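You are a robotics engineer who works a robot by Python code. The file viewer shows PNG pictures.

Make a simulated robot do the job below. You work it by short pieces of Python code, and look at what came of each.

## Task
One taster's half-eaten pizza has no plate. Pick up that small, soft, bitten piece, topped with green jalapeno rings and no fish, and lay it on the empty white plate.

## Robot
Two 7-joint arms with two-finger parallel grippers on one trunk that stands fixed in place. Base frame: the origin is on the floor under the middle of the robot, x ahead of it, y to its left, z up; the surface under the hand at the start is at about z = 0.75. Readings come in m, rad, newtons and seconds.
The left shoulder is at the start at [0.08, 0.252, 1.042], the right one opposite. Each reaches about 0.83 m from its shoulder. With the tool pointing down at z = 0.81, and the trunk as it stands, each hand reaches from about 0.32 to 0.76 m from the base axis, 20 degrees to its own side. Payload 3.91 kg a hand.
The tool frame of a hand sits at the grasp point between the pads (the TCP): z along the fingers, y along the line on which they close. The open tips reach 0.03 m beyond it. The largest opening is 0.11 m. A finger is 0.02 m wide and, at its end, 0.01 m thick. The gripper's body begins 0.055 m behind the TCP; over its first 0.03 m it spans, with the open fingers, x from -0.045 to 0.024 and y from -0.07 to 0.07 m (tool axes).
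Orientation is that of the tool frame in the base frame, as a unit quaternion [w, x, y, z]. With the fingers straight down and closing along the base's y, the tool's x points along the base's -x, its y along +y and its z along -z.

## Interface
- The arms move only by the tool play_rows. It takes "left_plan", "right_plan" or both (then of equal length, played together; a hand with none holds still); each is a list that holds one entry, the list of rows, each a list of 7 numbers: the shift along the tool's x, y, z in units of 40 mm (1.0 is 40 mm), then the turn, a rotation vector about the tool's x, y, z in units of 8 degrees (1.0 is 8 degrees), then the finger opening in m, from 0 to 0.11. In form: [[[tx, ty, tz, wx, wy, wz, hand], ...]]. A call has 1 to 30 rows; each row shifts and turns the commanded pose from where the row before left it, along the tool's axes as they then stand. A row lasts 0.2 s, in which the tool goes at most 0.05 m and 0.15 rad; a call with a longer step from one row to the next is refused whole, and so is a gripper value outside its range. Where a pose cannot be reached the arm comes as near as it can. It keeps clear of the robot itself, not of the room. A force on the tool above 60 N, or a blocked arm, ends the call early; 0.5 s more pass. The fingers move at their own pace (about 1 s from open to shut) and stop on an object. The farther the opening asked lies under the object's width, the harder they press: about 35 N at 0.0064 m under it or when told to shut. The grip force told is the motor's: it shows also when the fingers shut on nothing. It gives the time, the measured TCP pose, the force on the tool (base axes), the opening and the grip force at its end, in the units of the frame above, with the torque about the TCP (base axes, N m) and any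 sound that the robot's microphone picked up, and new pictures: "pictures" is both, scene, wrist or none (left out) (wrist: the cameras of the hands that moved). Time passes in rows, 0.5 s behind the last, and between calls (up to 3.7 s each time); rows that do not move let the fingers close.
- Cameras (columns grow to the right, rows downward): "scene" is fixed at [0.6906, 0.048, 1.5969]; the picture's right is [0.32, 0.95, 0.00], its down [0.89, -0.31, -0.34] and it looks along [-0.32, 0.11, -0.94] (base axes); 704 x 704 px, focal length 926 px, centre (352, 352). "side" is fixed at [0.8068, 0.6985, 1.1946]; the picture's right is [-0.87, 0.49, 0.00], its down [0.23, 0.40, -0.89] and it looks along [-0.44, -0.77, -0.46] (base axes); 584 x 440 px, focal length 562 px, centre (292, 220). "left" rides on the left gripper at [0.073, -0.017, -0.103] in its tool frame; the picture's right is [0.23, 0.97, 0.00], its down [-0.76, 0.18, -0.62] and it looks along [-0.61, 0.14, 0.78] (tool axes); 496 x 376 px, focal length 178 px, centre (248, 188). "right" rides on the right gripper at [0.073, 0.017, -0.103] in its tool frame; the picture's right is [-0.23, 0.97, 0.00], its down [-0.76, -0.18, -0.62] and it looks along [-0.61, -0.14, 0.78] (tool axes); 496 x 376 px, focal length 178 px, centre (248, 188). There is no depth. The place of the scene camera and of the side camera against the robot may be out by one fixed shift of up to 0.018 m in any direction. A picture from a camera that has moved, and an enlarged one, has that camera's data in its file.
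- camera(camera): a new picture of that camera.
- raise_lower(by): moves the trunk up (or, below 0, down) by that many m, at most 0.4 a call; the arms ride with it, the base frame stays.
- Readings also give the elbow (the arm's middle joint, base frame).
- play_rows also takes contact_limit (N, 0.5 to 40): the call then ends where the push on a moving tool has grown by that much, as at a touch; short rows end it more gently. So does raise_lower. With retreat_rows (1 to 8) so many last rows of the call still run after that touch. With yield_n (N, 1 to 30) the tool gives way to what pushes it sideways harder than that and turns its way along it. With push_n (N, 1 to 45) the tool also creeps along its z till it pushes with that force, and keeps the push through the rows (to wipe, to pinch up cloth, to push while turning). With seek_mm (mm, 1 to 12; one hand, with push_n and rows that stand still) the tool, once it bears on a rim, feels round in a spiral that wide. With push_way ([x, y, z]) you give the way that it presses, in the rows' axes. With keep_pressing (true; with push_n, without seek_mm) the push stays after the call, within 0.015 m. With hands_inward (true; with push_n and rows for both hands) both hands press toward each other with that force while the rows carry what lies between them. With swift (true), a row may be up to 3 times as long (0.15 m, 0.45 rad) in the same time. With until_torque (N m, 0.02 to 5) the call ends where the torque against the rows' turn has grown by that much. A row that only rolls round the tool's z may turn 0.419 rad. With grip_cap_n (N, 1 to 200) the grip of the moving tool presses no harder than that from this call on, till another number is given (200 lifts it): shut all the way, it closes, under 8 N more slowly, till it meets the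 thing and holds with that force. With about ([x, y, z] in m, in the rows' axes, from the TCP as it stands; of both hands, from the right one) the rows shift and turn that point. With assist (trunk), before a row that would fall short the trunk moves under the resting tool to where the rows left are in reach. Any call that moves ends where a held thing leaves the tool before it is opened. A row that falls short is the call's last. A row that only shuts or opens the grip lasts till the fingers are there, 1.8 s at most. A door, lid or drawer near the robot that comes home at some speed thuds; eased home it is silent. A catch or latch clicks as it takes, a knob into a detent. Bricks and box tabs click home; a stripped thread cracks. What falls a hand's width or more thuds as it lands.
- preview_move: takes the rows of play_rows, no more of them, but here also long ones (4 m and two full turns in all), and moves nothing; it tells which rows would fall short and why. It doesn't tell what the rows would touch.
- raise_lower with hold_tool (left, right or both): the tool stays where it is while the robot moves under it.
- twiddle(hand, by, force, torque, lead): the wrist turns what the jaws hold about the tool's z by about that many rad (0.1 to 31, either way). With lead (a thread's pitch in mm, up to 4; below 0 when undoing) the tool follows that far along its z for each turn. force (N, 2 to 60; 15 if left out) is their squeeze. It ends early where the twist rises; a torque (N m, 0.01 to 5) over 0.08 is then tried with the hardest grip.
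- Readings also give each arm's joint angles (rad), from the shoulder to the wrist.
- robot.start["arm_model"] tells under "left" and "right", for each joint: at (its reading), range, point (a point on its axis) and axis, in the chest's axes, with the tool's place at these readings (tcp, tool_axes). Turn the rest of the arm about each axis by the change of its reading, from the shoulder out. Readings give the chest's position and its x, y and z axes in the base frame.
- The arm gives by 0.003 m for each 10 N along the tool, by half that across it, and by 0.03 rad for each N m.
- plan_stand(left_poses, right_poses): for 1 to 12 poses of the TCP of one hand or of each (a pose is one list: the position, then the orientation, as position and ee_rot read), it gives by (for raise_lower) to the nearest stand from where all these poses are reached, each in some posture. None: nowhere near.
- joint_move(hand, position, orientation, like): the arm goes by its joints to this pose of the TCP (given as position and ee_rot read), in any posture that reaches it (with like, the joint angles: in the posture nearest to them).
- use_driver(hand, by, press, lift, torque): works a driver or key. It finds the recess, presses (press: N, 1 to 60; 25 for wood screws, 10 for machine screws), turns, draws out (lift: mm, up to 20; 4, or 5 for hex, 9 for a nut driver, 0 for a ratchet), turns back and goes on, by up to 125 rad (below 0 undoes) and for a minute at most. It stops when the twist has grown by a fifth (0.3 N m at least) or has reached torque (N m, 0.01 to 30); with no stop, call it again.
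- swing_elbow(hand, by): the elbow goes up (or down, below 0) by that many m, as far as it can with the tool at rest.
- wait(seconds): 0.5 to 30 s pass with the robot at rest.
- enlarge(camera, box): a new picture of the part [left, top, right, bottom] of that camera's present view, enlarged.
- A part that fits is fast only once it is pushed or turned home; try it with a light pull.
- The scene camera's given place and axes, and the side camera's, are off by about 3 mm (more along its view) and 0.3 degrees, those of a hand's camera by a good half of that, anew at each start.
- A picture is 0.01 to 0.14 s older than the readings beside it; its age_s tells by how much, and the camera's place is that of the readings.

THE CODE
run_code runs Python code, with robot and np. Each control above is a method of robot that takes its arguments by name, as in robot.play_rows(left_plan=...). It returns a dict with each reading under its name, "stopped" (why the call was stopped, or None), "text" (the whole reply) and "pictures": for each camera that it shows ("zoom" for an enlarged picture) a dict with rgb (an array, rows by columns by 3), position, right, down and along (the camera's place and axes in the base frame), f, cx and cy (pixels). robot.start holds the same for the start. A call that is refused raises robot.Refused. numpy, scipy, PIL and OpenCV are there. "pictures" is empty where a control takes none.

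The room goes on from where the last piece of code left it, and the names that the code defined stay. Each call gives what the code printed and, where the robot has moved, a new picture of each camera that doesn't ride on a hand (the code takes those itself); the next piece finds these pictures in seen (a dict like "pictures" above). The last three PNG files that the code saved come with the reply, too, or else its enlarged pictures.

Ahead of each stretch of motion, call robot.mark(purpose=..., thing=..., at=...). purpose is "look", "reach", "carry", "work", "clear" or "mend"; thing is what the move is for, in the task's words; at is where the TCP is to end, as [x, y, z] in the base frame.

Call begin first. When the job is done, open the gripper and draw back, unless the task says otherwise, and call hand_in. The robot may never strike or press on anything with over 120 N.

Request:
begin()

```text
The code runs in /workdir/runs/start0.
time_s: 0.0
left_position: [0.4715, 0.2834, 1.002]
left_ee_rot: [-0.001, -0.001, 1.0, -0.001]
left_contact_force: [0.7, 0.2, 0.2]
left_ft_torque: [0.04, 0.0, 0.0]
left_grip_width: 0.11
left_grip_force: 0.1
left_joint angles: [2.161, 0.929, -1.108, 1.902, 1.74, -2.011, 1.014]
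left_elbow: [0.3014, 0.5031, 1.0592]
right_position: [0.5489, -0.0728, 1.0573]
right_ee_rot: [0.0, -0.001, 1.0, -0.001]
right_contact_force: [-0.7, -0.6, 0.1]
right_ft_torque: [0.04, 0.0, 0.01]
right_grip_width: 0.1101
right_grip_force: 0.0
right_joint angles: [2.354, 0.26, -1.23, 1.321, -1.468, 1.995, -2.025]
right_elbow: [0.4015, -0.3096, 1.1167]
trunk travel left (down, up): [-0.304, 0.211]
chest position: [0.0627, 0.0001, 1.0529]
chest axes: [[0.8347, 0.0, -0.5507], [0.0, 1.0, 0.0], [0.5507, 0.0, 0.8347]]
at 0 s; pictures: scene, side
```

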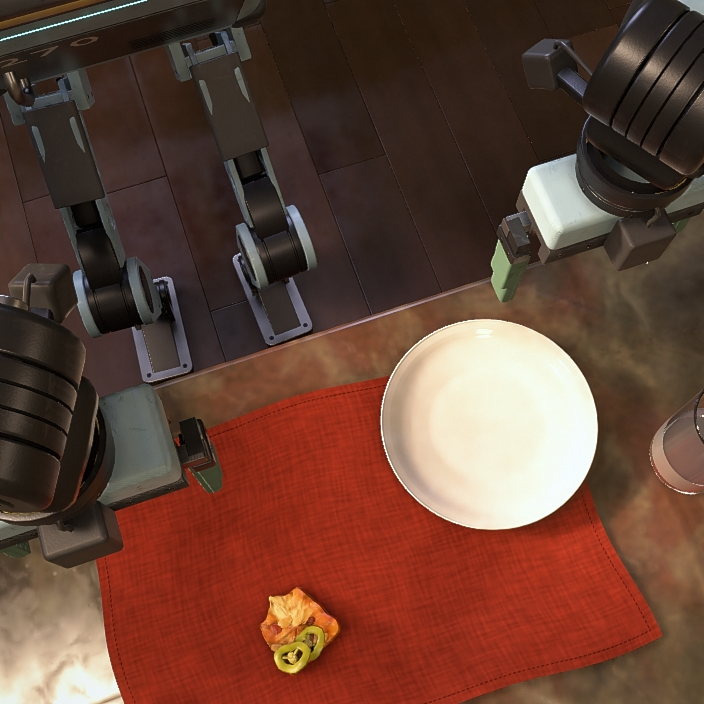

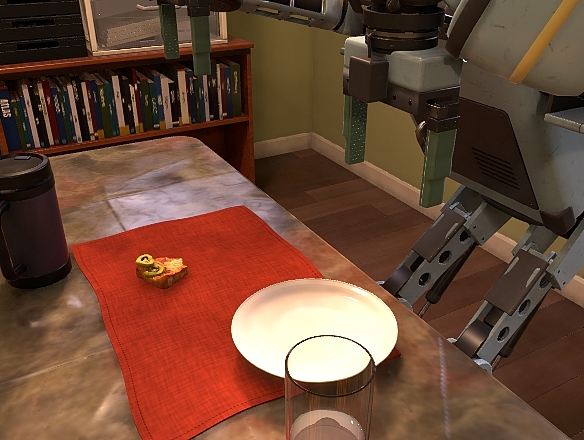

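```python
print(robot.start.keys())
for k,p in robot.start['pictures'].items():
    print(k,{a:b for a,b in p.items() if a!='rgb'})
from PIL import Image
a=robot.enlarge(camera='scene',box=[240,570,360,690]); 
b=robot.enlarge(camera='side',box=[115,230,205,305])
za=a['pictures']['zoom']; zb=b['pictures']['zoom']
for z in (za,zb): print({k:v for k,v in z.items() if k!='rgb'}, z['rgb'].shape)
Image.fromarray(za['rgb']).save('a.png');Image.fromarray(zb['rgb']).save('b.png')
c=robot.camera(camera='right'); Image.fromarray(c['pictures']['right']['rgb']).save('c.png')
print(c['text'])
```

```text
dict_keys(['stopped', 'text', 'time_s', 'left_position', 'left_ee_rot', 'left_contact_force', 'left_ft_torque', 'left_grip_width', 'left_grip_force', 'left_joint angles', 'left_elbow', 'right_position', 'right_ee_rot', 'right_contact_force', 'right_ft_torque', 'right_grip_width', 'right_grip_force', 'right_joint angles', 'right_elbow', 'trunk travel left (down, up)', 'chest position', 'chest axes', 'pictures', 'arm_model'])
scene {'position': array([0.6906, 0.048 , 1.5969]), 'right': array([0.3245, 0.9459, 0.    ]), 'down': array([ 0.8912, -0.3057, -0.3353]), 'along': array([-0.3171,  0.1088, -0.9421]), 'f': 925.5, 'cx': 352.0, 'cy': 352.0, 'age_s': 0.045}
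right {'position': array([ 0.4769, -0.0569,  1.1603]), 'right': array([ 2.269e-01,  9.740e-01, -8.000e-04]), 'down': array([ 0.7611, -0.1768,  0.6242]), 'along': array([ 0.6078, -0.1422, -0.7813]), 'f': 178.0, 'cx': 248.0, 'cy': 188.0, 'age_s': 0.034}
left {'position': array([0.4006, 0.266 , 1.1067]), 'right': array([-2.286e-01,  9.735e-01,  7.000e-04]), 'down': array([0.7623, 0.1784, 0.6222]), 'along': array([ 0.6056,  0.1428, -0.7829]), 'f': 178.0, 'cx': 248.0, 'cy': 188.0, 'age_s': 0.043}
side {'position': array([0.8068, 0.6985, 1.1946]), 'right': array([-0.8714,  0.4906,  0.    ]), 'down': array([ 0.2268,  0.4027, -0.8868]), 'along': array([-0.4351, -0.7727, -0.4622]), 'f': 562.1, 'cx': 292.0, 'cy': 220.0, 'age_s': 0.039}
{'position': array([0.6906, 0.048 , 1.5969]), 'right': array([0.3245, 0.9459, 0.    ]), 'down': array([ 0.8912, -0.3057, -0.3353]), 'along': array([-0.3171,  0.1088, -0.9421]), 'f': 5429.7, 'cx': 657.1, 'cy': -1278.9, 'age_s': 0.045} (704, 704, 3)
{'position': array([0.8068, 0.6985, 1.1946]), 'right': array([-0.8714,  0.4906,  0.    ]), 'down': array([ 0.2268,  0.4027, -0.8868]), 'along': array([-0.4351, -0.7727, -0.4622]), 'f': 3297.7, 'cx': 1066.4, 'cy': -58.7, 'age_s': 0.039} (440, 584, 3)
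taken
at 0 s; pictures: a.png, b.png, c.png
```

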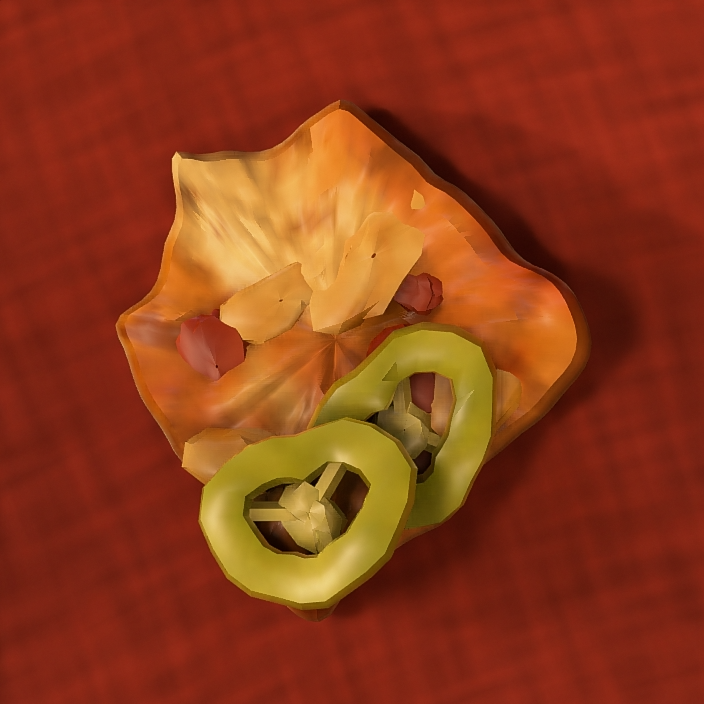

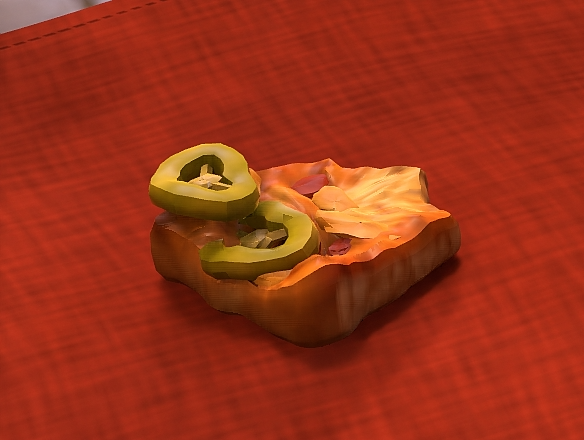

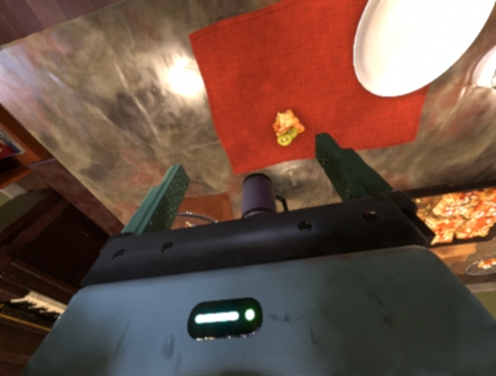

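```python
P=robot.start['pictures']
Image.fromarray(P['left']['rgb']).resize((1240,940),Image.LANCZOS).save('l.png')
Image.fromarray(P['right']['rgb']).resize((1240,940),Image.LANCZOS).save('r.png')
def ray(p,u,v):
    d=p['along']+p['right']*(u-p['cx'])/p['f']+p['down']*(v-p['cy'])/p['f']
    return np.array(p['position']),d/np.linalg.norm(d)
def onz(p,u,v,z):
    o,d=ray(p,u,v); return o+d*(z-o[2])/d[2]
def tri(*obs):
    A=np.zeros((3,3));b=np.zeros(3);rs=[ray(*o) for o in obs]
    for o,d in rs:
        M=np.eye(3)-np.outer(d,d);A+=M;b+=M@o
    x=np.linalg.solve(A,b)
    return x.round(4),[round(float(np.linalg.norm(np.cross(x-o,d))),4) for o,d in rs]
def proj(p,x):
    d=np.array(x)-p['position'];z=d@p['along']
    return np.array([p['cx']+p['f']*(d@p['right'])/z,p['cy']+p['f']*(d@p['down'])/z])
print('ring', tri((za,308,512),(zb,206,178)))
print('ring2', tri((za,408,430),(zb,262,236)))
print('corner top', tri((za,340,105),(zb,449,214)))
print('corner bite', tri((za,177,155),(zb,420,168)))
print('corner left', tri((za,120,323),(zb,329,160)))
print('tomato', tri((za,422,290),(zb,340,245)))
print('tomato', tri((za,210,345),(zb,311,182)))
print('ring r', tri((za,308,512),(P['right'],284.5,140)),tri((zb,206,178),(P['right'],284.5,140)))
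print(robot.start['arm_model'])
```

```text
ring (array([0.6557, 0.007 , 0.7776]), [0.0007, 0.0007])
ring2 (array([0.6487, 0.0239, 0.7682]), [0.0012, 0.0012])
corner top (array([0.6024, 0.0282, 0.7627]), [0.0002, 0.0002])
corner bite (array([0.6012, 0.003 , 0.762 ]), [0.0, 0.0])
corner left (array([ 0.6206, -0.0119,  0.7621]), [0.0008, 0.0008])
tomato (array([0.6314, 0.0316, 0.7647]), [0.0002, 0.0002])
tomato (array([ 6.285e-01, -2.000e-04,  7.643e-01]), [0.0004, 0.0004])
ring r (array([ 0.659 , -0.0036,  0.7681]), [0.0104, 0.0104]) (array([ 0.656 , -0.0116,  0.7696]), [0.0056, 0.0056])
{'left': {'at': [2.16054, 0.92782, -1.10794, 1.90241, 1.73922, -2.0101, 1.01456], 'range': [[-1.15192, 2.96706], [-0.40143, 2.56563], [-2.56563, 2.56563], [0.03491, 2.51327], [-2.86234, 2.86234], [-2.00713, 2.00713], [-3.00197, 3.00197]], 'point': [[0.02, 0.182, 0.0], [0.02, 0.252, 0.0], [0.0698, 0.3319, 0.0333], [0.1963, 0.5022, 0.1341], [0.2301, 0.4442, 0.2119], [0.2647, 0.2838, 0.3411], [0.2949, 0.2838, 0.2952]], 'axis': [[0.0, -1.0, 0.0], [-0.5561, 0.0, 0.8311], [-0.4984, -0.8003, -0.3335], [0.7946, -0.2677, -0.545], [-0.1657, 0.7679, -0.6188], [-0.7091, -0.5288, -0.4664], [-0.5498, 0.0006, 0.8353]], 'slides': [False, False, False, False, False, False, False], 'tcp': [0.3692, 0.2837, 0.1824], 'tool_axes': [[-0.8353, -0.001, -0.5498], [-0.0005, 1.0, -0.0011], [0.5498, -0.0006, -0.8353]]}, 'right': {'at': [2.35532, 0.26005, -1.23028, 1.32087, -1.46782, 1.99491, -2.02511], 'range': [[-1.15192, 2.96706], [-0.40143, 2.56563], [-2.56563, 2.56563], [0.03491, 2.51327], [-2.86234, 2.86234], [-2.00713, 2.00713], [-3.00197, 3.00197]], 'point': [[0.02, -0.182, 0.0], [0.02, -0.252, 0.0], [0.0883, -0.2777, 0.0682], [0.2457, -0.3102, 0.2394], [0.2765, -0.244, 0.3117], [0.2988, -0.0729, 0.4294], [0.3292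, -0.0729, 0.3835]], 'axis': [[0.0, -1.0, 0.0], [0.7065, 0.0, -0.7077], [0.6839, -0.2571, 0.6827], [-0.7267, -0.3227, 0.6065], [0.1068, 0.819, 0.5637], [-0.7497, 0.4387, -0.4954], [0.5513, -0.0001, -0.8343]], 'slides': [False, False, False, False, False, False, False], 'tcp': [0.4036, -0.0729, 0.2709], 'tool_axes': [[-0.8343, -0.0001, -0.5513], [0.0, 1.0, -0.0002], [0.5513, -0.0001, -0.8343]]}}
at 0 s; pictures: l.png, r.png
```

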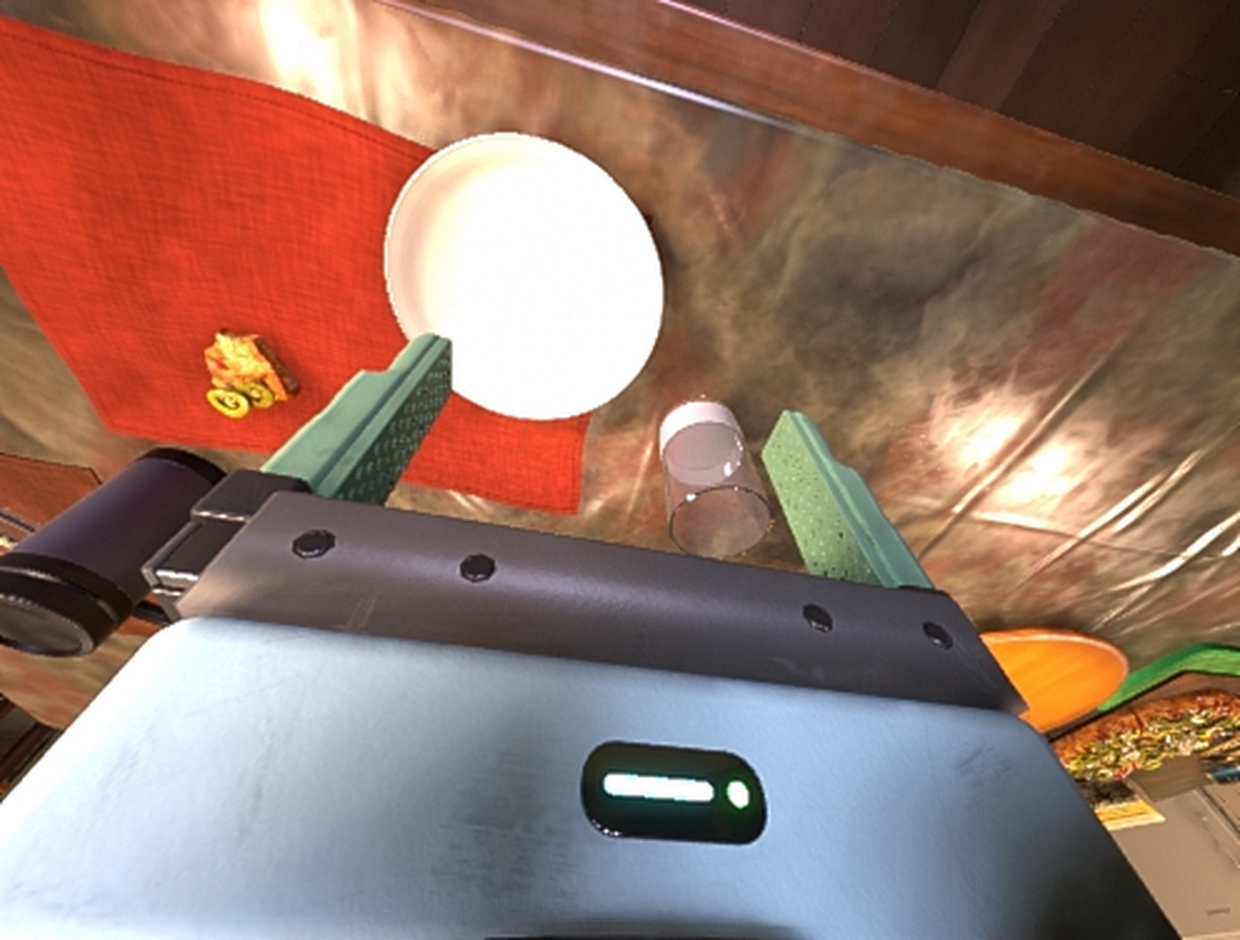

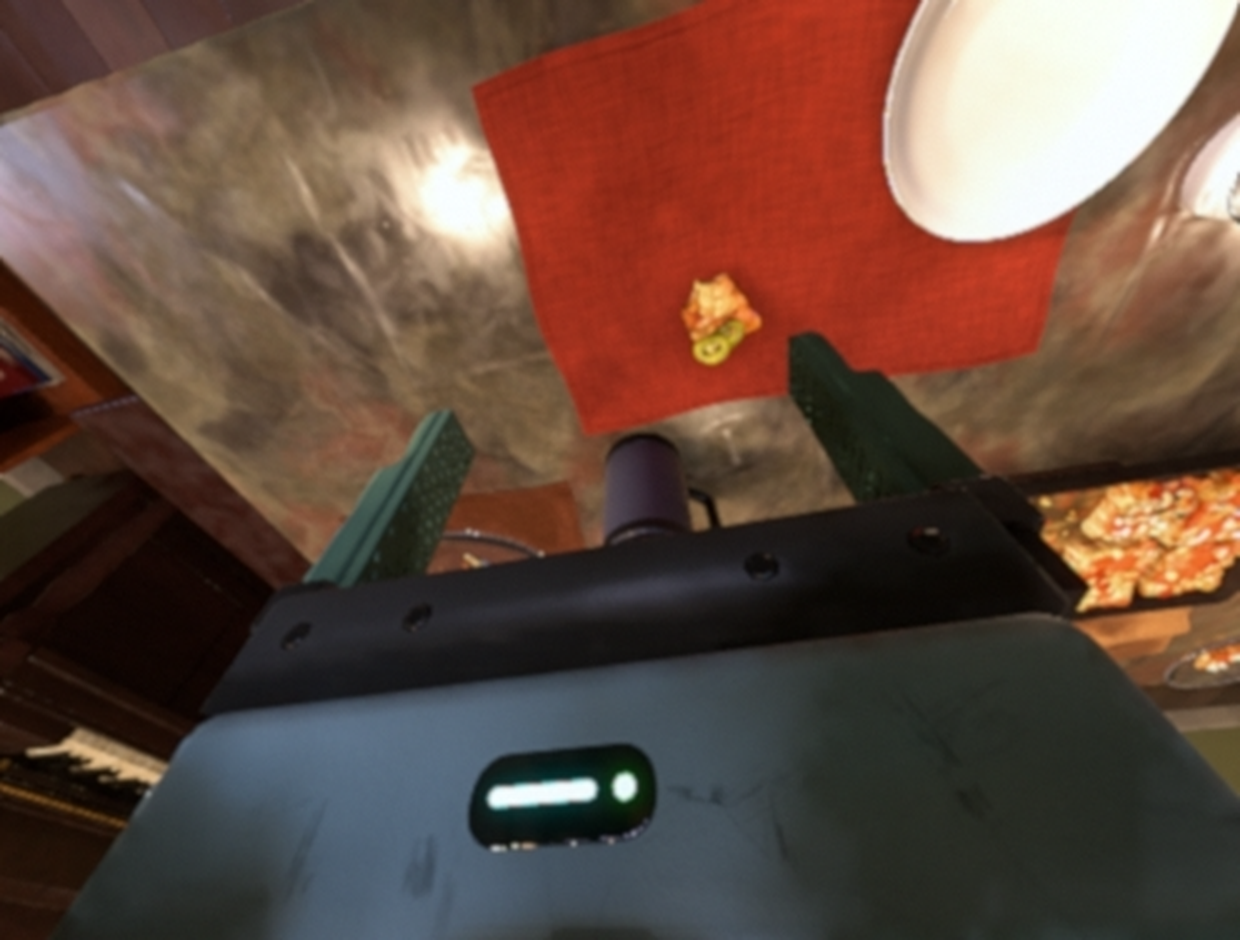

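```python
zr=robot.enlarge(camera='right',box=[256,98,322,156])['pictures']['zoom']
zl=robot.enlarge(camera='left',box=[68,120,134,178])['pictures']['zoom']
for z in (zr,zl): print({k:v for k,v in z.items() if k!='rgb'}, z['rgb'].shape)
Image.fromarray(zr['rgb']).save('a.png');Image.fromarray(zl['rgb']).save('b.png')
```

```text
{'position': array([ 0.4769, -0.0569,  1.1603]), 'right': array([ 2.269e-01,  9.740e-01, -8.000e-04]), 'down': array([ 0.7611, -0.1768,  0.6242]), 'along': array([ 0.6078, -0.1422, -0.7813]), 'f': 1153.9, 'cx': -17.8, 'cy': 583.4, 'age_s': 0.034} (376, 496, 3)
{'position': array([0.4006, 0.266 , 1.1067]), 'right': array([-2.286e-01,  9.735e-01,  7.000e-04]), 'down': array([0.7623, 0.1784, 0.6222]), 'along': array([ 0.6056,  0.1428, -0.7829]), 'f': 1153.9, 'cx': 1201.0, 'cy': 440.8, 'age_s': 0.043} (376, 496, 3)
at 0 s; pictures: a.png, b.png
```

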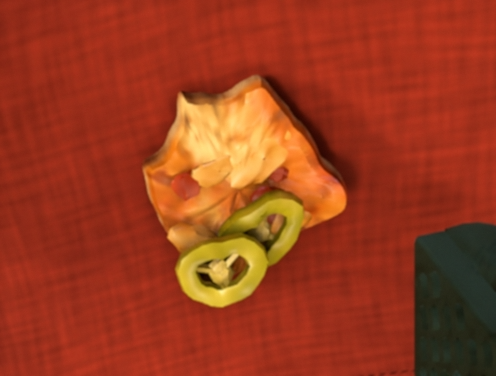

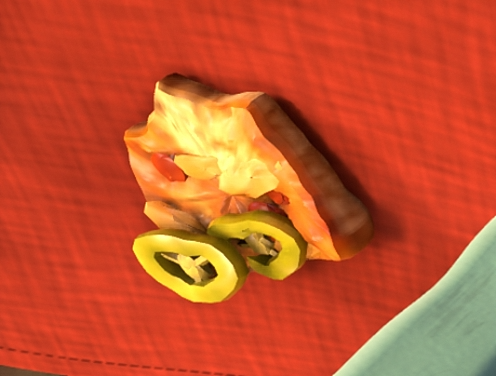

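```python
pts={'ring':[(308,512),(206,178),(220,270),(192,268)],
'ring2':[(408,430),(262,236),(264,232),(258,244)],
'top':[(340,107),(449,214),(259,85),(257,93)],
'bite':[(177,155),(420,168),(181,95),(157,84)],
'left':[(120,323),(329,160),(144,168),(125,134)],
'tom1':[(422,290),(340,245),(279,175),(278,198)],
'tom2':[(210,345),(311,182),(185,186),(167,166)]}
for k,v in pts.items():
    f=tri((za,*v[0]),(zb,*v[1])); w=tri((zr,*v[2]),(zl,*v[3]))
    print(k,f,w,(w[0]-f[0]).round(4))
z1=robot.enlarge(camera='scene',box=[470,210,570,310])['pictures']['zoom']
z2=robot.enlarge(camera='side',box=[325,90,485,210])['pictures']['zoom']
z3=robot.enlarge(camera='scene',box=[150,400,260,510])['pictures']['zoom']
from PIL import ImageDraw
def tips(pos):
    out=[]
    for s in (-1,1):
        for dx in(-.01,.01):
            for dy in (0.055,0.065):
                out.append(np.array(pos)+[dx,s*dy,-0.03])
    return out
for z,n in((z1,'a'),(z2,'b'),(z3,'c')):
    im=Image.fromarray(z['rgb']);d=ImageDraw.Draw(im)
    for h in('left','right'):
        for t in tips(robot.start[h+'_position']):
            u,v=proj(z,t);d.ellipse([u-2,v-2,u+2,v+2],fill='red')
    im.save(n+'.png')
```

```text
ring (array([0.6557, 0.007 , 0.7776]), [0.0007, 0.0007]) (array([ 0.6609, -0.013 ,  0.7738]), [0.0019, 0.0019]) [ 0.0052 -0.02   -0.0038]
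ring2 (array([0.6487, 0.0239, 0.7682]), [0.0012, 0.0012]) (array([0.6532, 0.0042, 0.7657]), [0.0011, 0.0011]) [ 0.0045 -0.0197 -0.0025]
top (array([0.6025, 0.0281, 0.7627]), [0.0001, 0.0001]) (array([0.606 , 0.0081, 0.7527]), [0.0002, 0.0002]) [ 0.0035 -0.02   -0.01  ]
bite (array([0.6012, 0.003 , 0.762 ]), [0.0, 0.0]) (array([ 0.6042, -0.0175,  0.7579]), [0.0023, 0.0023]) [ 0.003  -0.0205 -0.0041]
left (array([ 0.6206, -0.0119,  0.7621]), [0.0008, 0.0008]) (array([ 0.6253, -0.0331,  0.7573]), [0.0019, 0.0019]) [ 0.0047 -0.0212 -0.0048]
tom1 (array([0.6314, 0.0316, 0.7647]), [0.0002, 0.0002]) (array([0.6363, 0.0116, 0.7613]), [0.0014, 0.0014]) [ 0.0049 -0.02   -0.0034]
tom2 (array([ 6.285e-01, -2.000e-04,  7.643e-01]), [0.0004, 0.0004]) (array([ 0.6327, -0.0205,  0.7609]), [0.0012, 0.0012]) [ 0.0042 -0.0203 -0.0034]
at 0 s; pictures: a.png, b.png, c.png
```

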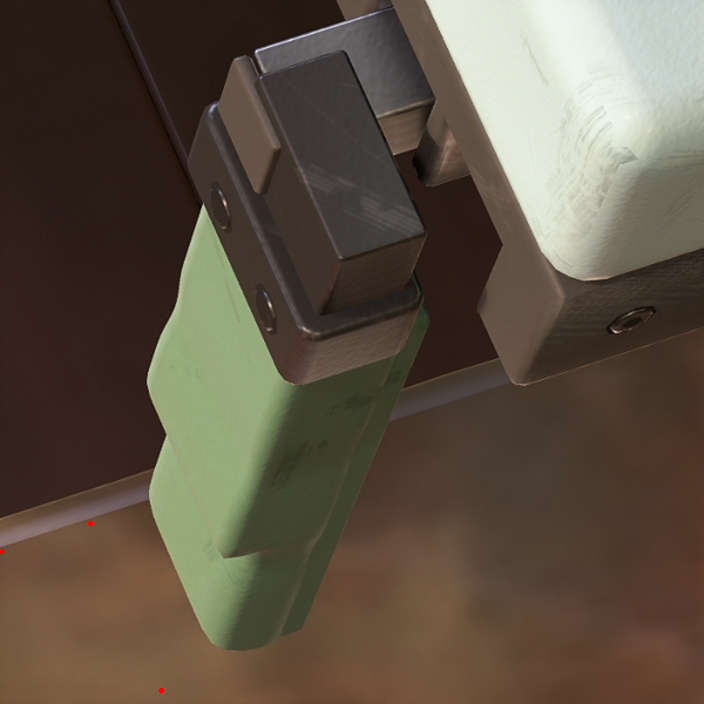

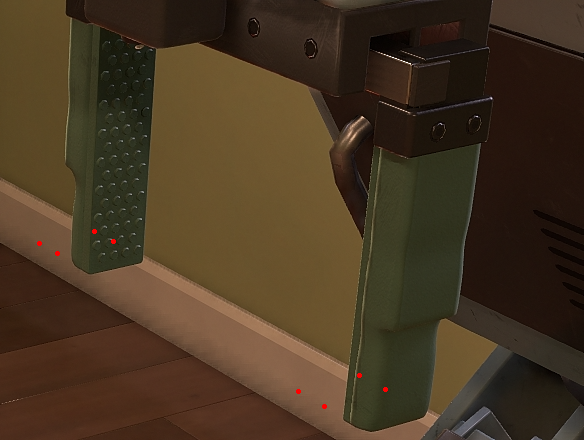

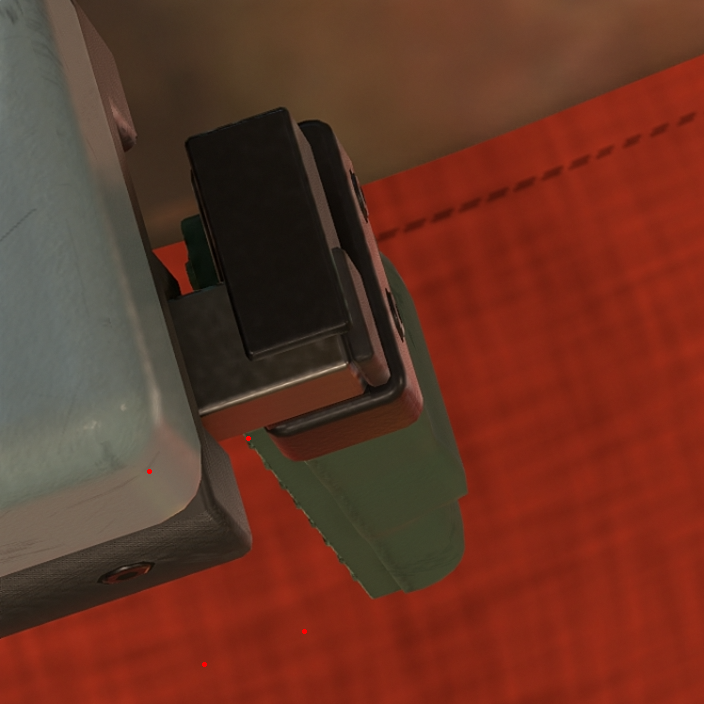

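```python
print(tri((z1,302,630),(z2,91,274)), 'true', np.array(robot.start['left_position'])+[.01,-.055,-.03])
print(onz(z3,372,599,1.0273),'true',np.array(robot.start['right_position'])+[.01,.055,-.03])
off=np.array([0.0035,-0.019,-0.002])
outline=[(340,103),(400,150),(440,180),(490,225),(520,258),(560,280),(580,310),(585,350),(565,385),(535,418),(495,450),(440,515),(400,542),(335,605),(318,620),(290,607),(200,490),(170,445),(135,385),(118,323),(160,285),(175,220),(175,153),(230,154),(280,143),(310,118)]
O=np.array([onz(za,u,v,0.762)+off for u,v in outline]); print(O.round(4))
import cv2
from scipy.optimize import least_squares
# plate outline
def plate_pts(p,seed,thr):
    im=p['rgb'].astype(int); m=((im[...,2]>thr)&(im[...,1]>thr)).astype(np.uint8)
    n,l=cv2.connectedComponents(m); mm=(l==l[seed[1],seed[0]]).astype(np.uint8)
    c=max(cv2.findContours(mm,cv2.RETR_EXTERNAL,cv2.CHAIN_APPROX_NONE)[0],key=len)[:,0]
    return c+0.5
cs=plate_pts(P['scene'],(490,420),120)
cd=plate_pts(P['side'],(300,310),130); cd=cd[cd[:,1]<345]
def circ(Q):
    r=least_squares(lambda x:np.hypot(Q[:,0]-x[0],Q[:,1]-x[1])-x[2],[.5,.2,.1],loss='soft_l1',f_scale=.001);return r.x.round(4),np.std(r.fun).round(4)
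for z in(.76,.77,.775,.78,.79):
    print(z,circ(np.array([onz(P['scene'],*q,z) for q in cs])),circ(np.array([onz(P['side'],*q,z) for q in cd])))
print('mat corner',tri((P['scene'],661,635),(P['side'],172,452)))
print('bottom near', [ (onz(zb,315,347,z)+off).round(4) for z in (.745,.75,.755)])
zp=robot.enlarge(camera='side',box=[220,260,420,410])['pictures']['zoom'];Image.fromarray(zp['rgb']).save('a.png')
zq=robot.enlarge(camera='scene',box=[365,300,615,550])['pictures']['zoom'];Image.fromarray(zq['rgb']).save('b.png')
# top view
S=6000;N=660;c0=np.array([0.635,0.0])
def topview(p,z,o):
    jj,ii=np.meshgrid(np.arange(N),np.arange(N))
    X=np.stack([c0[0]+(ii-N/2)/S,c0[1]+(jj-N/2)/S,np.full(ii.shape,z)],-1)-o-p['position']
    w=X@p['along'];return cv2.remap(p['rgb'],(p['cx']+p['f']*(X@p['right'])/w).astype('f4'),(p['cy']+p['f']*(X@p['down'])/w).astype('f4'),cv2.INTER_LINEAR)
T=Image.fromarray(topview(za,0.76,off));d=ImageDraw.Draw(T)
for k in range(-5,6):
    d.line([N/2+k*60,0,N/2+k*60,N],fill=(255,255,255) if k==0 else (110,110,110));d.line([0,N/2+k*60,N,N/2+k*60],fill=(255,255,255) if k==0 else (110,110,110))
T.save('c.png')
```

```text
(array([0.4802, 0.2447, 0.9712]), [0.0006, 0.0006]) true [0.4815 0.2284 0.972 ]
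[ 5.58032626e-01 -7.45018368e-04  1.02730000e+00] true [ 0.5589 -0.0178  1.0273]
[[ 0.6053  0.0093  0.76  ]
 [ 0.6147  0.0157  0.76  ]
 [ 0.6208  0.02    0.76  ]
 [ 0.6294  0.025   0.76  ]
 [ 0.6353  0.0277  0.76  ]
 [ 0.6402  0.0323  0.76  ]
 [ 0.6452  0.0337  0.76  ]
 [ 0.6508  0.0326  0.76  ]
 [ 0.6545  0.0283  0.76  ]
 [ 0.6575  0.0226  0.76  ]
 [ 0.6599  0.0156  0.76  ]
 [ 0.6658  0.0052  0.76  ]
 [ 0.6675 -0.0015  0.76  ]
 [ 0.6727 -0.0131  0.76  ]
 [ 0.6739 -0.0161  0.76  ]
 [ 0.6708 -0.0194  0.76  ]
 [ 0.6512 -0.0269  0.76  ]
 [ 0.6437 -0.0292  0.76  ]
 [ 0.634  -0.0316  0.76  ]
 [ 0.6248 -0.0314  0.76  ]
 [ 0.6217 -0.0239  0.76  ]
 [ 0.6135 -0.0191  0.76  ]
 [ 0.6043 -0.0162  0.76  ]
 [ 0.6071 -0.0085  0.76  ]
 [ 0.608  -0.001   0.76  ]
 [ 0.606   0.0044  0.76  ]]
0.76 (array([0.5147, 0.2438, 0.1013]), np.float64(0.0005)) (array([0.4935, 0.1986, 0.0716]), np.float64(0.0173))
0.77 (array([0.5168, 0.2415, 0.1   ]), np.float64(0.0005)) (array([0.5007, 0.2101, 0.0699]), np.float64(0.0169))
0.775 (array([0.5178, 0.2403, 0.0994]), np.float64(0.0005)) (array([0.5043, 0.2158, 0.0691]), np.float64(0.0167))
0.78 (array([0.5189, 0.2391, 0.0988]), np.float64(0.0005)) (array([0.5079, 0.2216, 0.0683]), np.float64(0.0165))
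0.79 (array([0.521 , 0.2368, 0.0976]), np.float64(0.0005)) (array([0.5151, 0.2331, 0.0666]), np.float64(0.0161))
mat corner (array([0.733 , 0.3174, 0.753 ]), [0.0093, 0.0093])
bottom near [array([0.6461, 0.0224, 0.743 ]), array([0.6479, 0.0297, 0.748 ]), array([0.6498, 0.037 , 0.753 ])]
at 0 s; pictures: a.png, b.png, c.png
```

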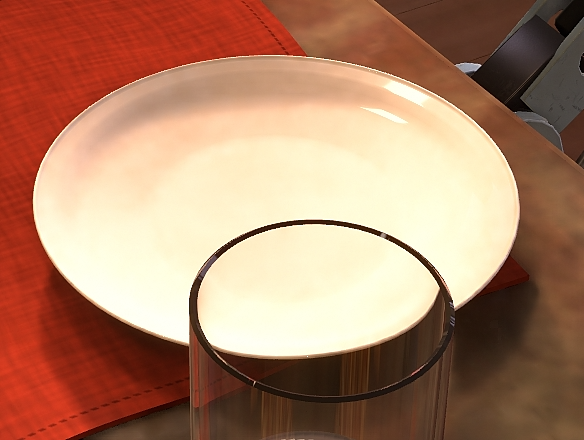

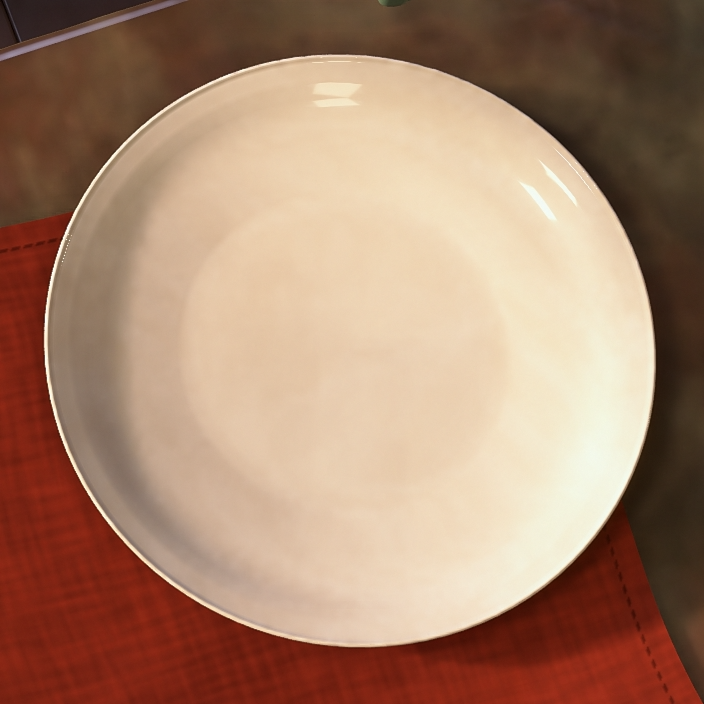

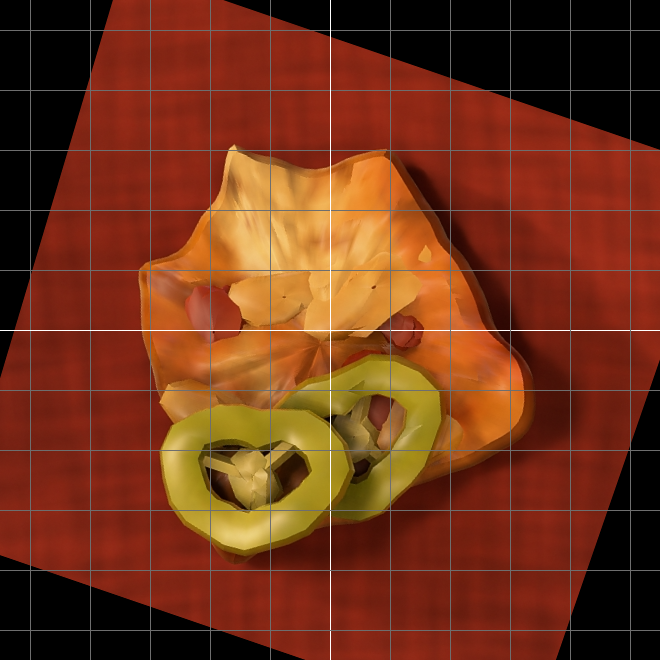

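```python
off=np.array([0.0025,-0.018,-0.001])
rim=[(33,200),(50,148),(100,100),(180,67),(275,55),(370,69),(450,106),(500,155),(520,210),(500,262),(150,330),(80,288),(48,250)]
for z in(.77,.775,.78,.785,.79):
    print(z,circ(np.array([onz(P['scene'],*q,z) for q in cs])),circ(np.array([onz(zp,*q,z) for q in rim])))
print('plate floor',tri((zq,346,343),(zp,277,205)))
print('thermos',onz(P['side'],38,272,.75)+off,'glass',tri((P['side'],331,358),(P['left'],288,208)))
from scipy.spatial.transform import Rotation as Ro, Slerp
from scipy.interpolate import CubicSpline
def Rq(q): return Ro.from_quat([q[1],q[2],q[3],q[0]])
def Rdown(yaw): return Ro.from_euler('z',yaw,degrees=True)*Rq([0,0,1,0])
def rows_from(p0,R0,poses):
    rows=[];p=np.array(p0,float);R=R0
    for q,Rn,g in poses:
        t=R.inv().apply(np.array(q)-p)/0.04; w=np.degrees((R.inv()*Rn).as_rotvec())/8
        rows.append([*map(float,t),*map(float,w),float(g)]);p=np.array(q,float);R=Rn
    return rows
def bez(C,n,ease=True):
    C=np.array(C,float);from math import comb
    t=np.linspace(0,1,400)[:,None];m=len(C)-1
    B=sum(comb(m,i)*t**i*(1-t)**(m-i)*C[i] for i in range(m+1))
    s=np.r_[0,np.cumsum(np.linalg.norm(np.diff(B,axis=0),axis=1))];s/=s[-1]
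    u=np.arange(1,n+1)/n
    if ease:u=0.35*u+0.65*(3*u**2-2*u**3)
    return np.stack([np.interp(u,s,B[:,k]) for k in range(3)],1),u
p0=np.array(robot.start['left_position']);R0=Rq(robot.start['left_ee_rot'])
G=np.array([0.634,-0.001,0.780]);YAW=23
pre=G+[0,0,0.045]
pts_,u=bez([p0,[0.53,0.2,0.89],[0.634,0.0,0.87],pre],14)
sl=Slerp([0,1],Ro.concatenate([R0,Rdown(YAW)]))
poses=[(q,sl(min(1,a*1.15)),0.11-0.028*min(1,a*1.15)) for q,a in zip(pts_,u)]
rows=rows_from(p0,R0,poses);print(pts_.round(3))
print(robot.preview_move(left_plan=[rows_from(p0,R0,poses+[(G,Rdown(YAW),.082)])])['text'])
```

```text
0.77 (array([0.5168, 0.2415, 0.1   ]), np.float64(0.0005)) (array([0.5165, 0.2377, 0.0984]), np.float64(0.0008))
0.775 (array([0.5178, 0.2403, 0.0994]), np.float64(0.0005)) (array([0.5199, 0.2431, 0.0972]), np.float64(0.0008))
0.78 (array([0.5189, 0.2391, 0.0988]), np.float64(0.0005)) (array([0.5233, 0.2485, 0.0961]), np.float64(0.0007))
0.785 (array([0.5199, 0.238 , 0.0982]), np.float64(0.0005)) (array([0.5268, 0.2539, 0.0949]), np.float64(0.0007))
0.79 (array([0.521 , 0.2368, 0.0976]), np.float64(0.0005)) (array([0.5302, 0.2594, 0.0938]), np.float64(0.0007))
plate floor (array([0.517 , 0.2413, 0.7635]), [0.0006, 0.0006])
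thermos [ 0.79267306 -0.10140612  0.749     ] glass (array([0.6033, 0.3931, 0.8755]), [0.0056, 0.0056])
[[ 0.477  0.276  0.993]
 [ 0.485  0.264  0.979]
 [ 0.495  0.247  0.964]
 [ 0.508  0.227  0.948]
 [ 0.523  0.202  0.932]
 [ 0.538  0.175  0.918]
 [ 0.555  0.147  0.904]
 [ 0.571  0.117  0.891]
 [ 0.586  0.089  0.88 ]
 [ 0.601  0.062  0.869]
 [ 0.614  0.038  0.859]
 [ 0.624  0.018  0.848]
 [ 0.632  0.004  0.837]
 [ 0.634 -0.001  0.825]]
every row is in reach
at 0 s; pictures: scene, side
```

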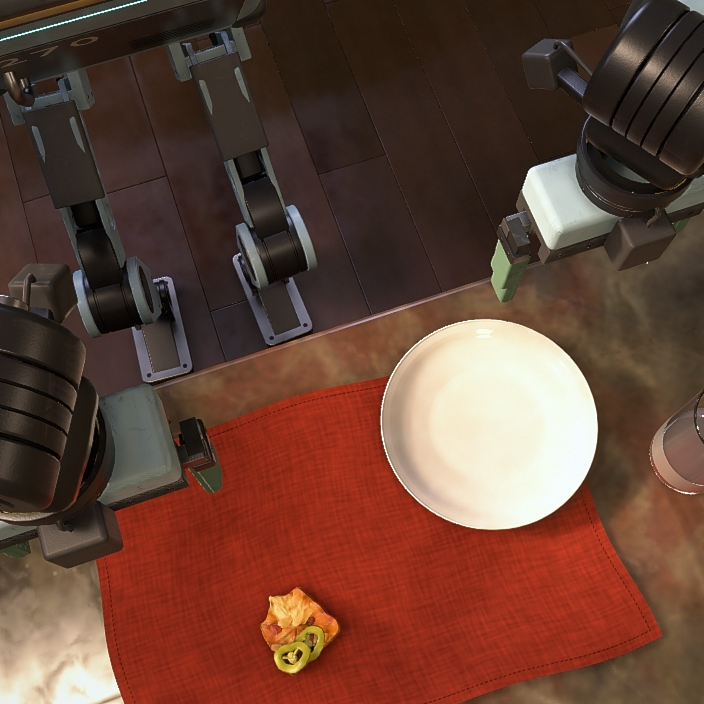

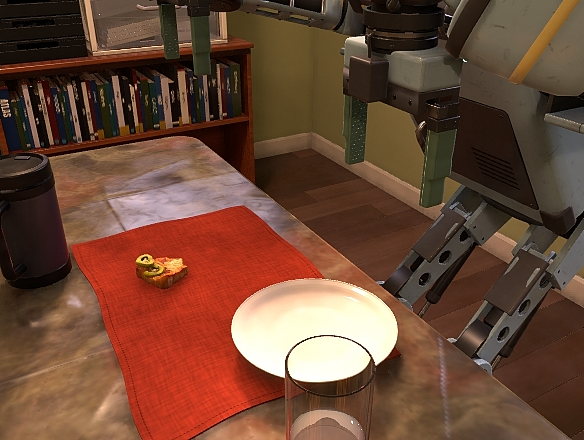

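```python
for d in ([0,0,0.02],[0,0,0.05],[0,-0.015,0],[0,-0.03,0],[-0.015,-0.015,0],[-0.03,-0.03,0],[-0.07,-0.05,0.05]):
    print(d,robot.preview_move(left_plan=[rows_from(p0,R0,poses+[(pre+d,Rdown(YAW),.082)])])['text'])
zz=robot.enlarge(camera='side',box=[140,0,460,200])['pictures']['zoom'];Image.fromarray(zz['rgb']).save('a.png')
```

```text
[0, 0, 0.02] every row is in reach
[0, 0, 0.05] every row is in reach
[0, -0.015, 0] every row is in reach
[0, -0.03, 0] left hand would fall short: row 15 (row 15: the arm would meet the other arm; short by 0.011 m and 0.0 rad; the last pose is in reach with the trunk moved by 0.05 m; with assist the robot looks for a place from which the rows are in reach)
[-0.015, -0.015, 0] every row is in reach
[-0.03, -0.03, 0] left hand would fall short: row 15 (row 15: the arm would meet the other arm; short by 0.015 m and 0.0 rad; the last pose is in reach with the trunk moved by 0.05 m; with assist the robot looks for a place from which the rows are in reach)
[-0.07, -0.05, 0.05] left hand would fall short: row 15 (row 15: the arm would meet the other arm; short by 0.069 m and 0.0 rad; the last pose is in reach with the trunk moved by 0.05 m; with assist the robot looks for a place from which the rows are in reach)
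at 0 s; pictures: scene, side, a.png
```

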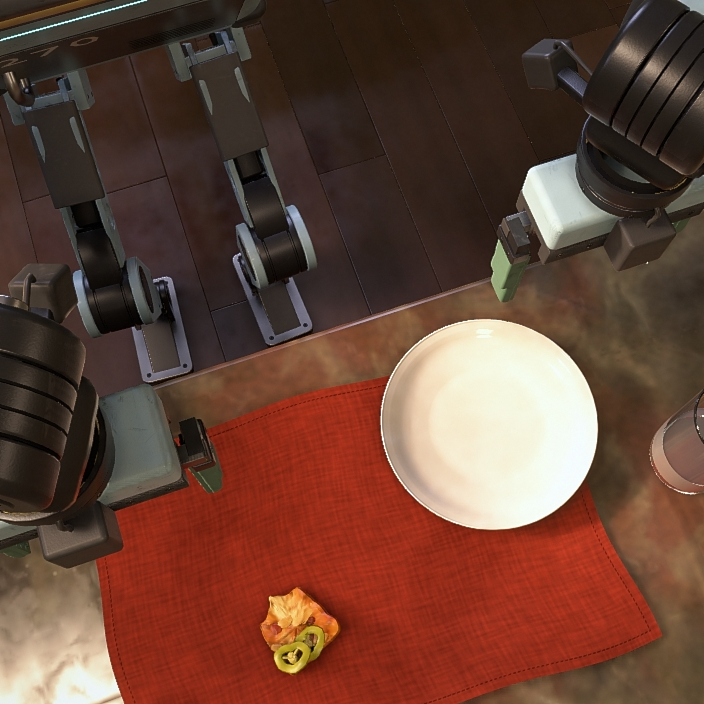

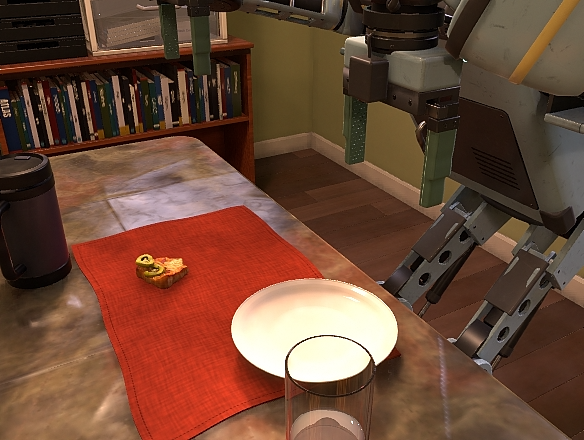

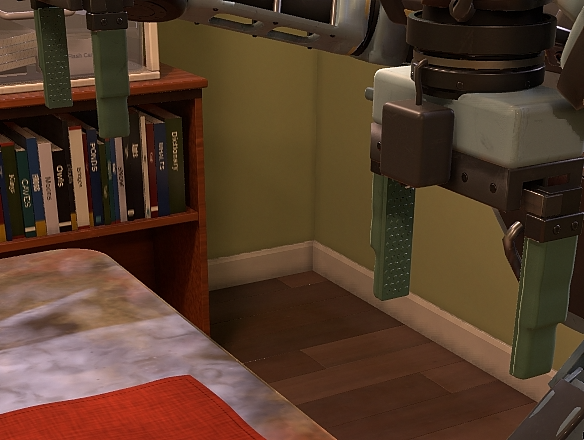

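```python
pre=G+[0,0,0.038]
pts_,u=bez([p0,[0.54,0.2,0.89],[0.634,0.0,0.865],pre],14)
poses=[(q,sl(min(1,a*1.15)),0.11-0.028*min(1,a*1.15)) for q,a in zip(pts_,u)]
rows=rows_from(p0,R0,poses)
pv=robot.preview_move(left_plan=[rows])['text'];print(pv)
assert 'every row' in pv
robot.mark(purpose='reach',thing='bitten pizza piece',at=G.tolist())
r=robot.play_rows(left_plan=[rows],pictures='wrist');print(r['text'])
cmd=(pre.copy(),Rdown(YAW))
w=r['pictures']['left'];Image.fromarray(w['rgb']).resize((992,752),Image.LANCZOS).save('a.png')
uv=proj(w,[0.636,0,0.76]);print(uv)
zw=robot.enlarge(camera='left',box=[int(uv[0]-80),int(uv[1]-60),int(uv[0]+80),int(uv[1]+60)])['pictures']['zoom'];Image.fromarray(zw['rgb']).resize((992,752),Image.LANCZOS).save('b.png')
zs=robot.enlarge(camera='side',box=[95,200,235,305])['pictures']['zoom'];Image.fromarray(zs['rgb']).save('c.png')
```

```text
every row is in reach
time_s: 3.2
left_position: [0.6352, -0.0011, 0.8171]
left_ee_rot: [-0.001, -0.198, 0.98, 0.0]
left_contact_force: [0.5, 0.1, -0.5]
left_ft_torque: [-0.01, 0.04, 0.01]
left_grip_width: 0.0821
left_grip_force: 0.1
left_joint angles: [2.068, -0.037, -1.504, 0.819, 1.461, -1.564, 1.253]
left_elbow: [0.4108, 0.2084, 1.0143]
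right_position: [0.549, -0.0728, 1.0572]
right_ee_rot: [0.0, -0.001, 1.0, -0.001]
right_contact_force: [-0.6, 0.1, 0.3]
right_ft_torque: [0.03, 0.01, -0.03]
right_grip_width: 0.1101
right_grip_force: 0.0
right_joint angles: [2.358, 0.26, -1.23, 1.319, -1.468, 1.997, -2.025]
right_elbow: [0.4015, -0.3096, 1.1167]
left joints allow a turn about the tool's z of: [4.189, -1.745]
trunk travel left (down, up): [-0.304, 0.211]
chest position: [0.0644, -0.0004, 1.0531]
chest axes: [[0.8342, 0.0, -0.5514], [0.0, 1.0, 0.0], [0.5514, 0.0, 0.8342]]
[249.35888944 144.92000583]
at 3 s; pictures: scene, side, a.png, b.png, c.png
```

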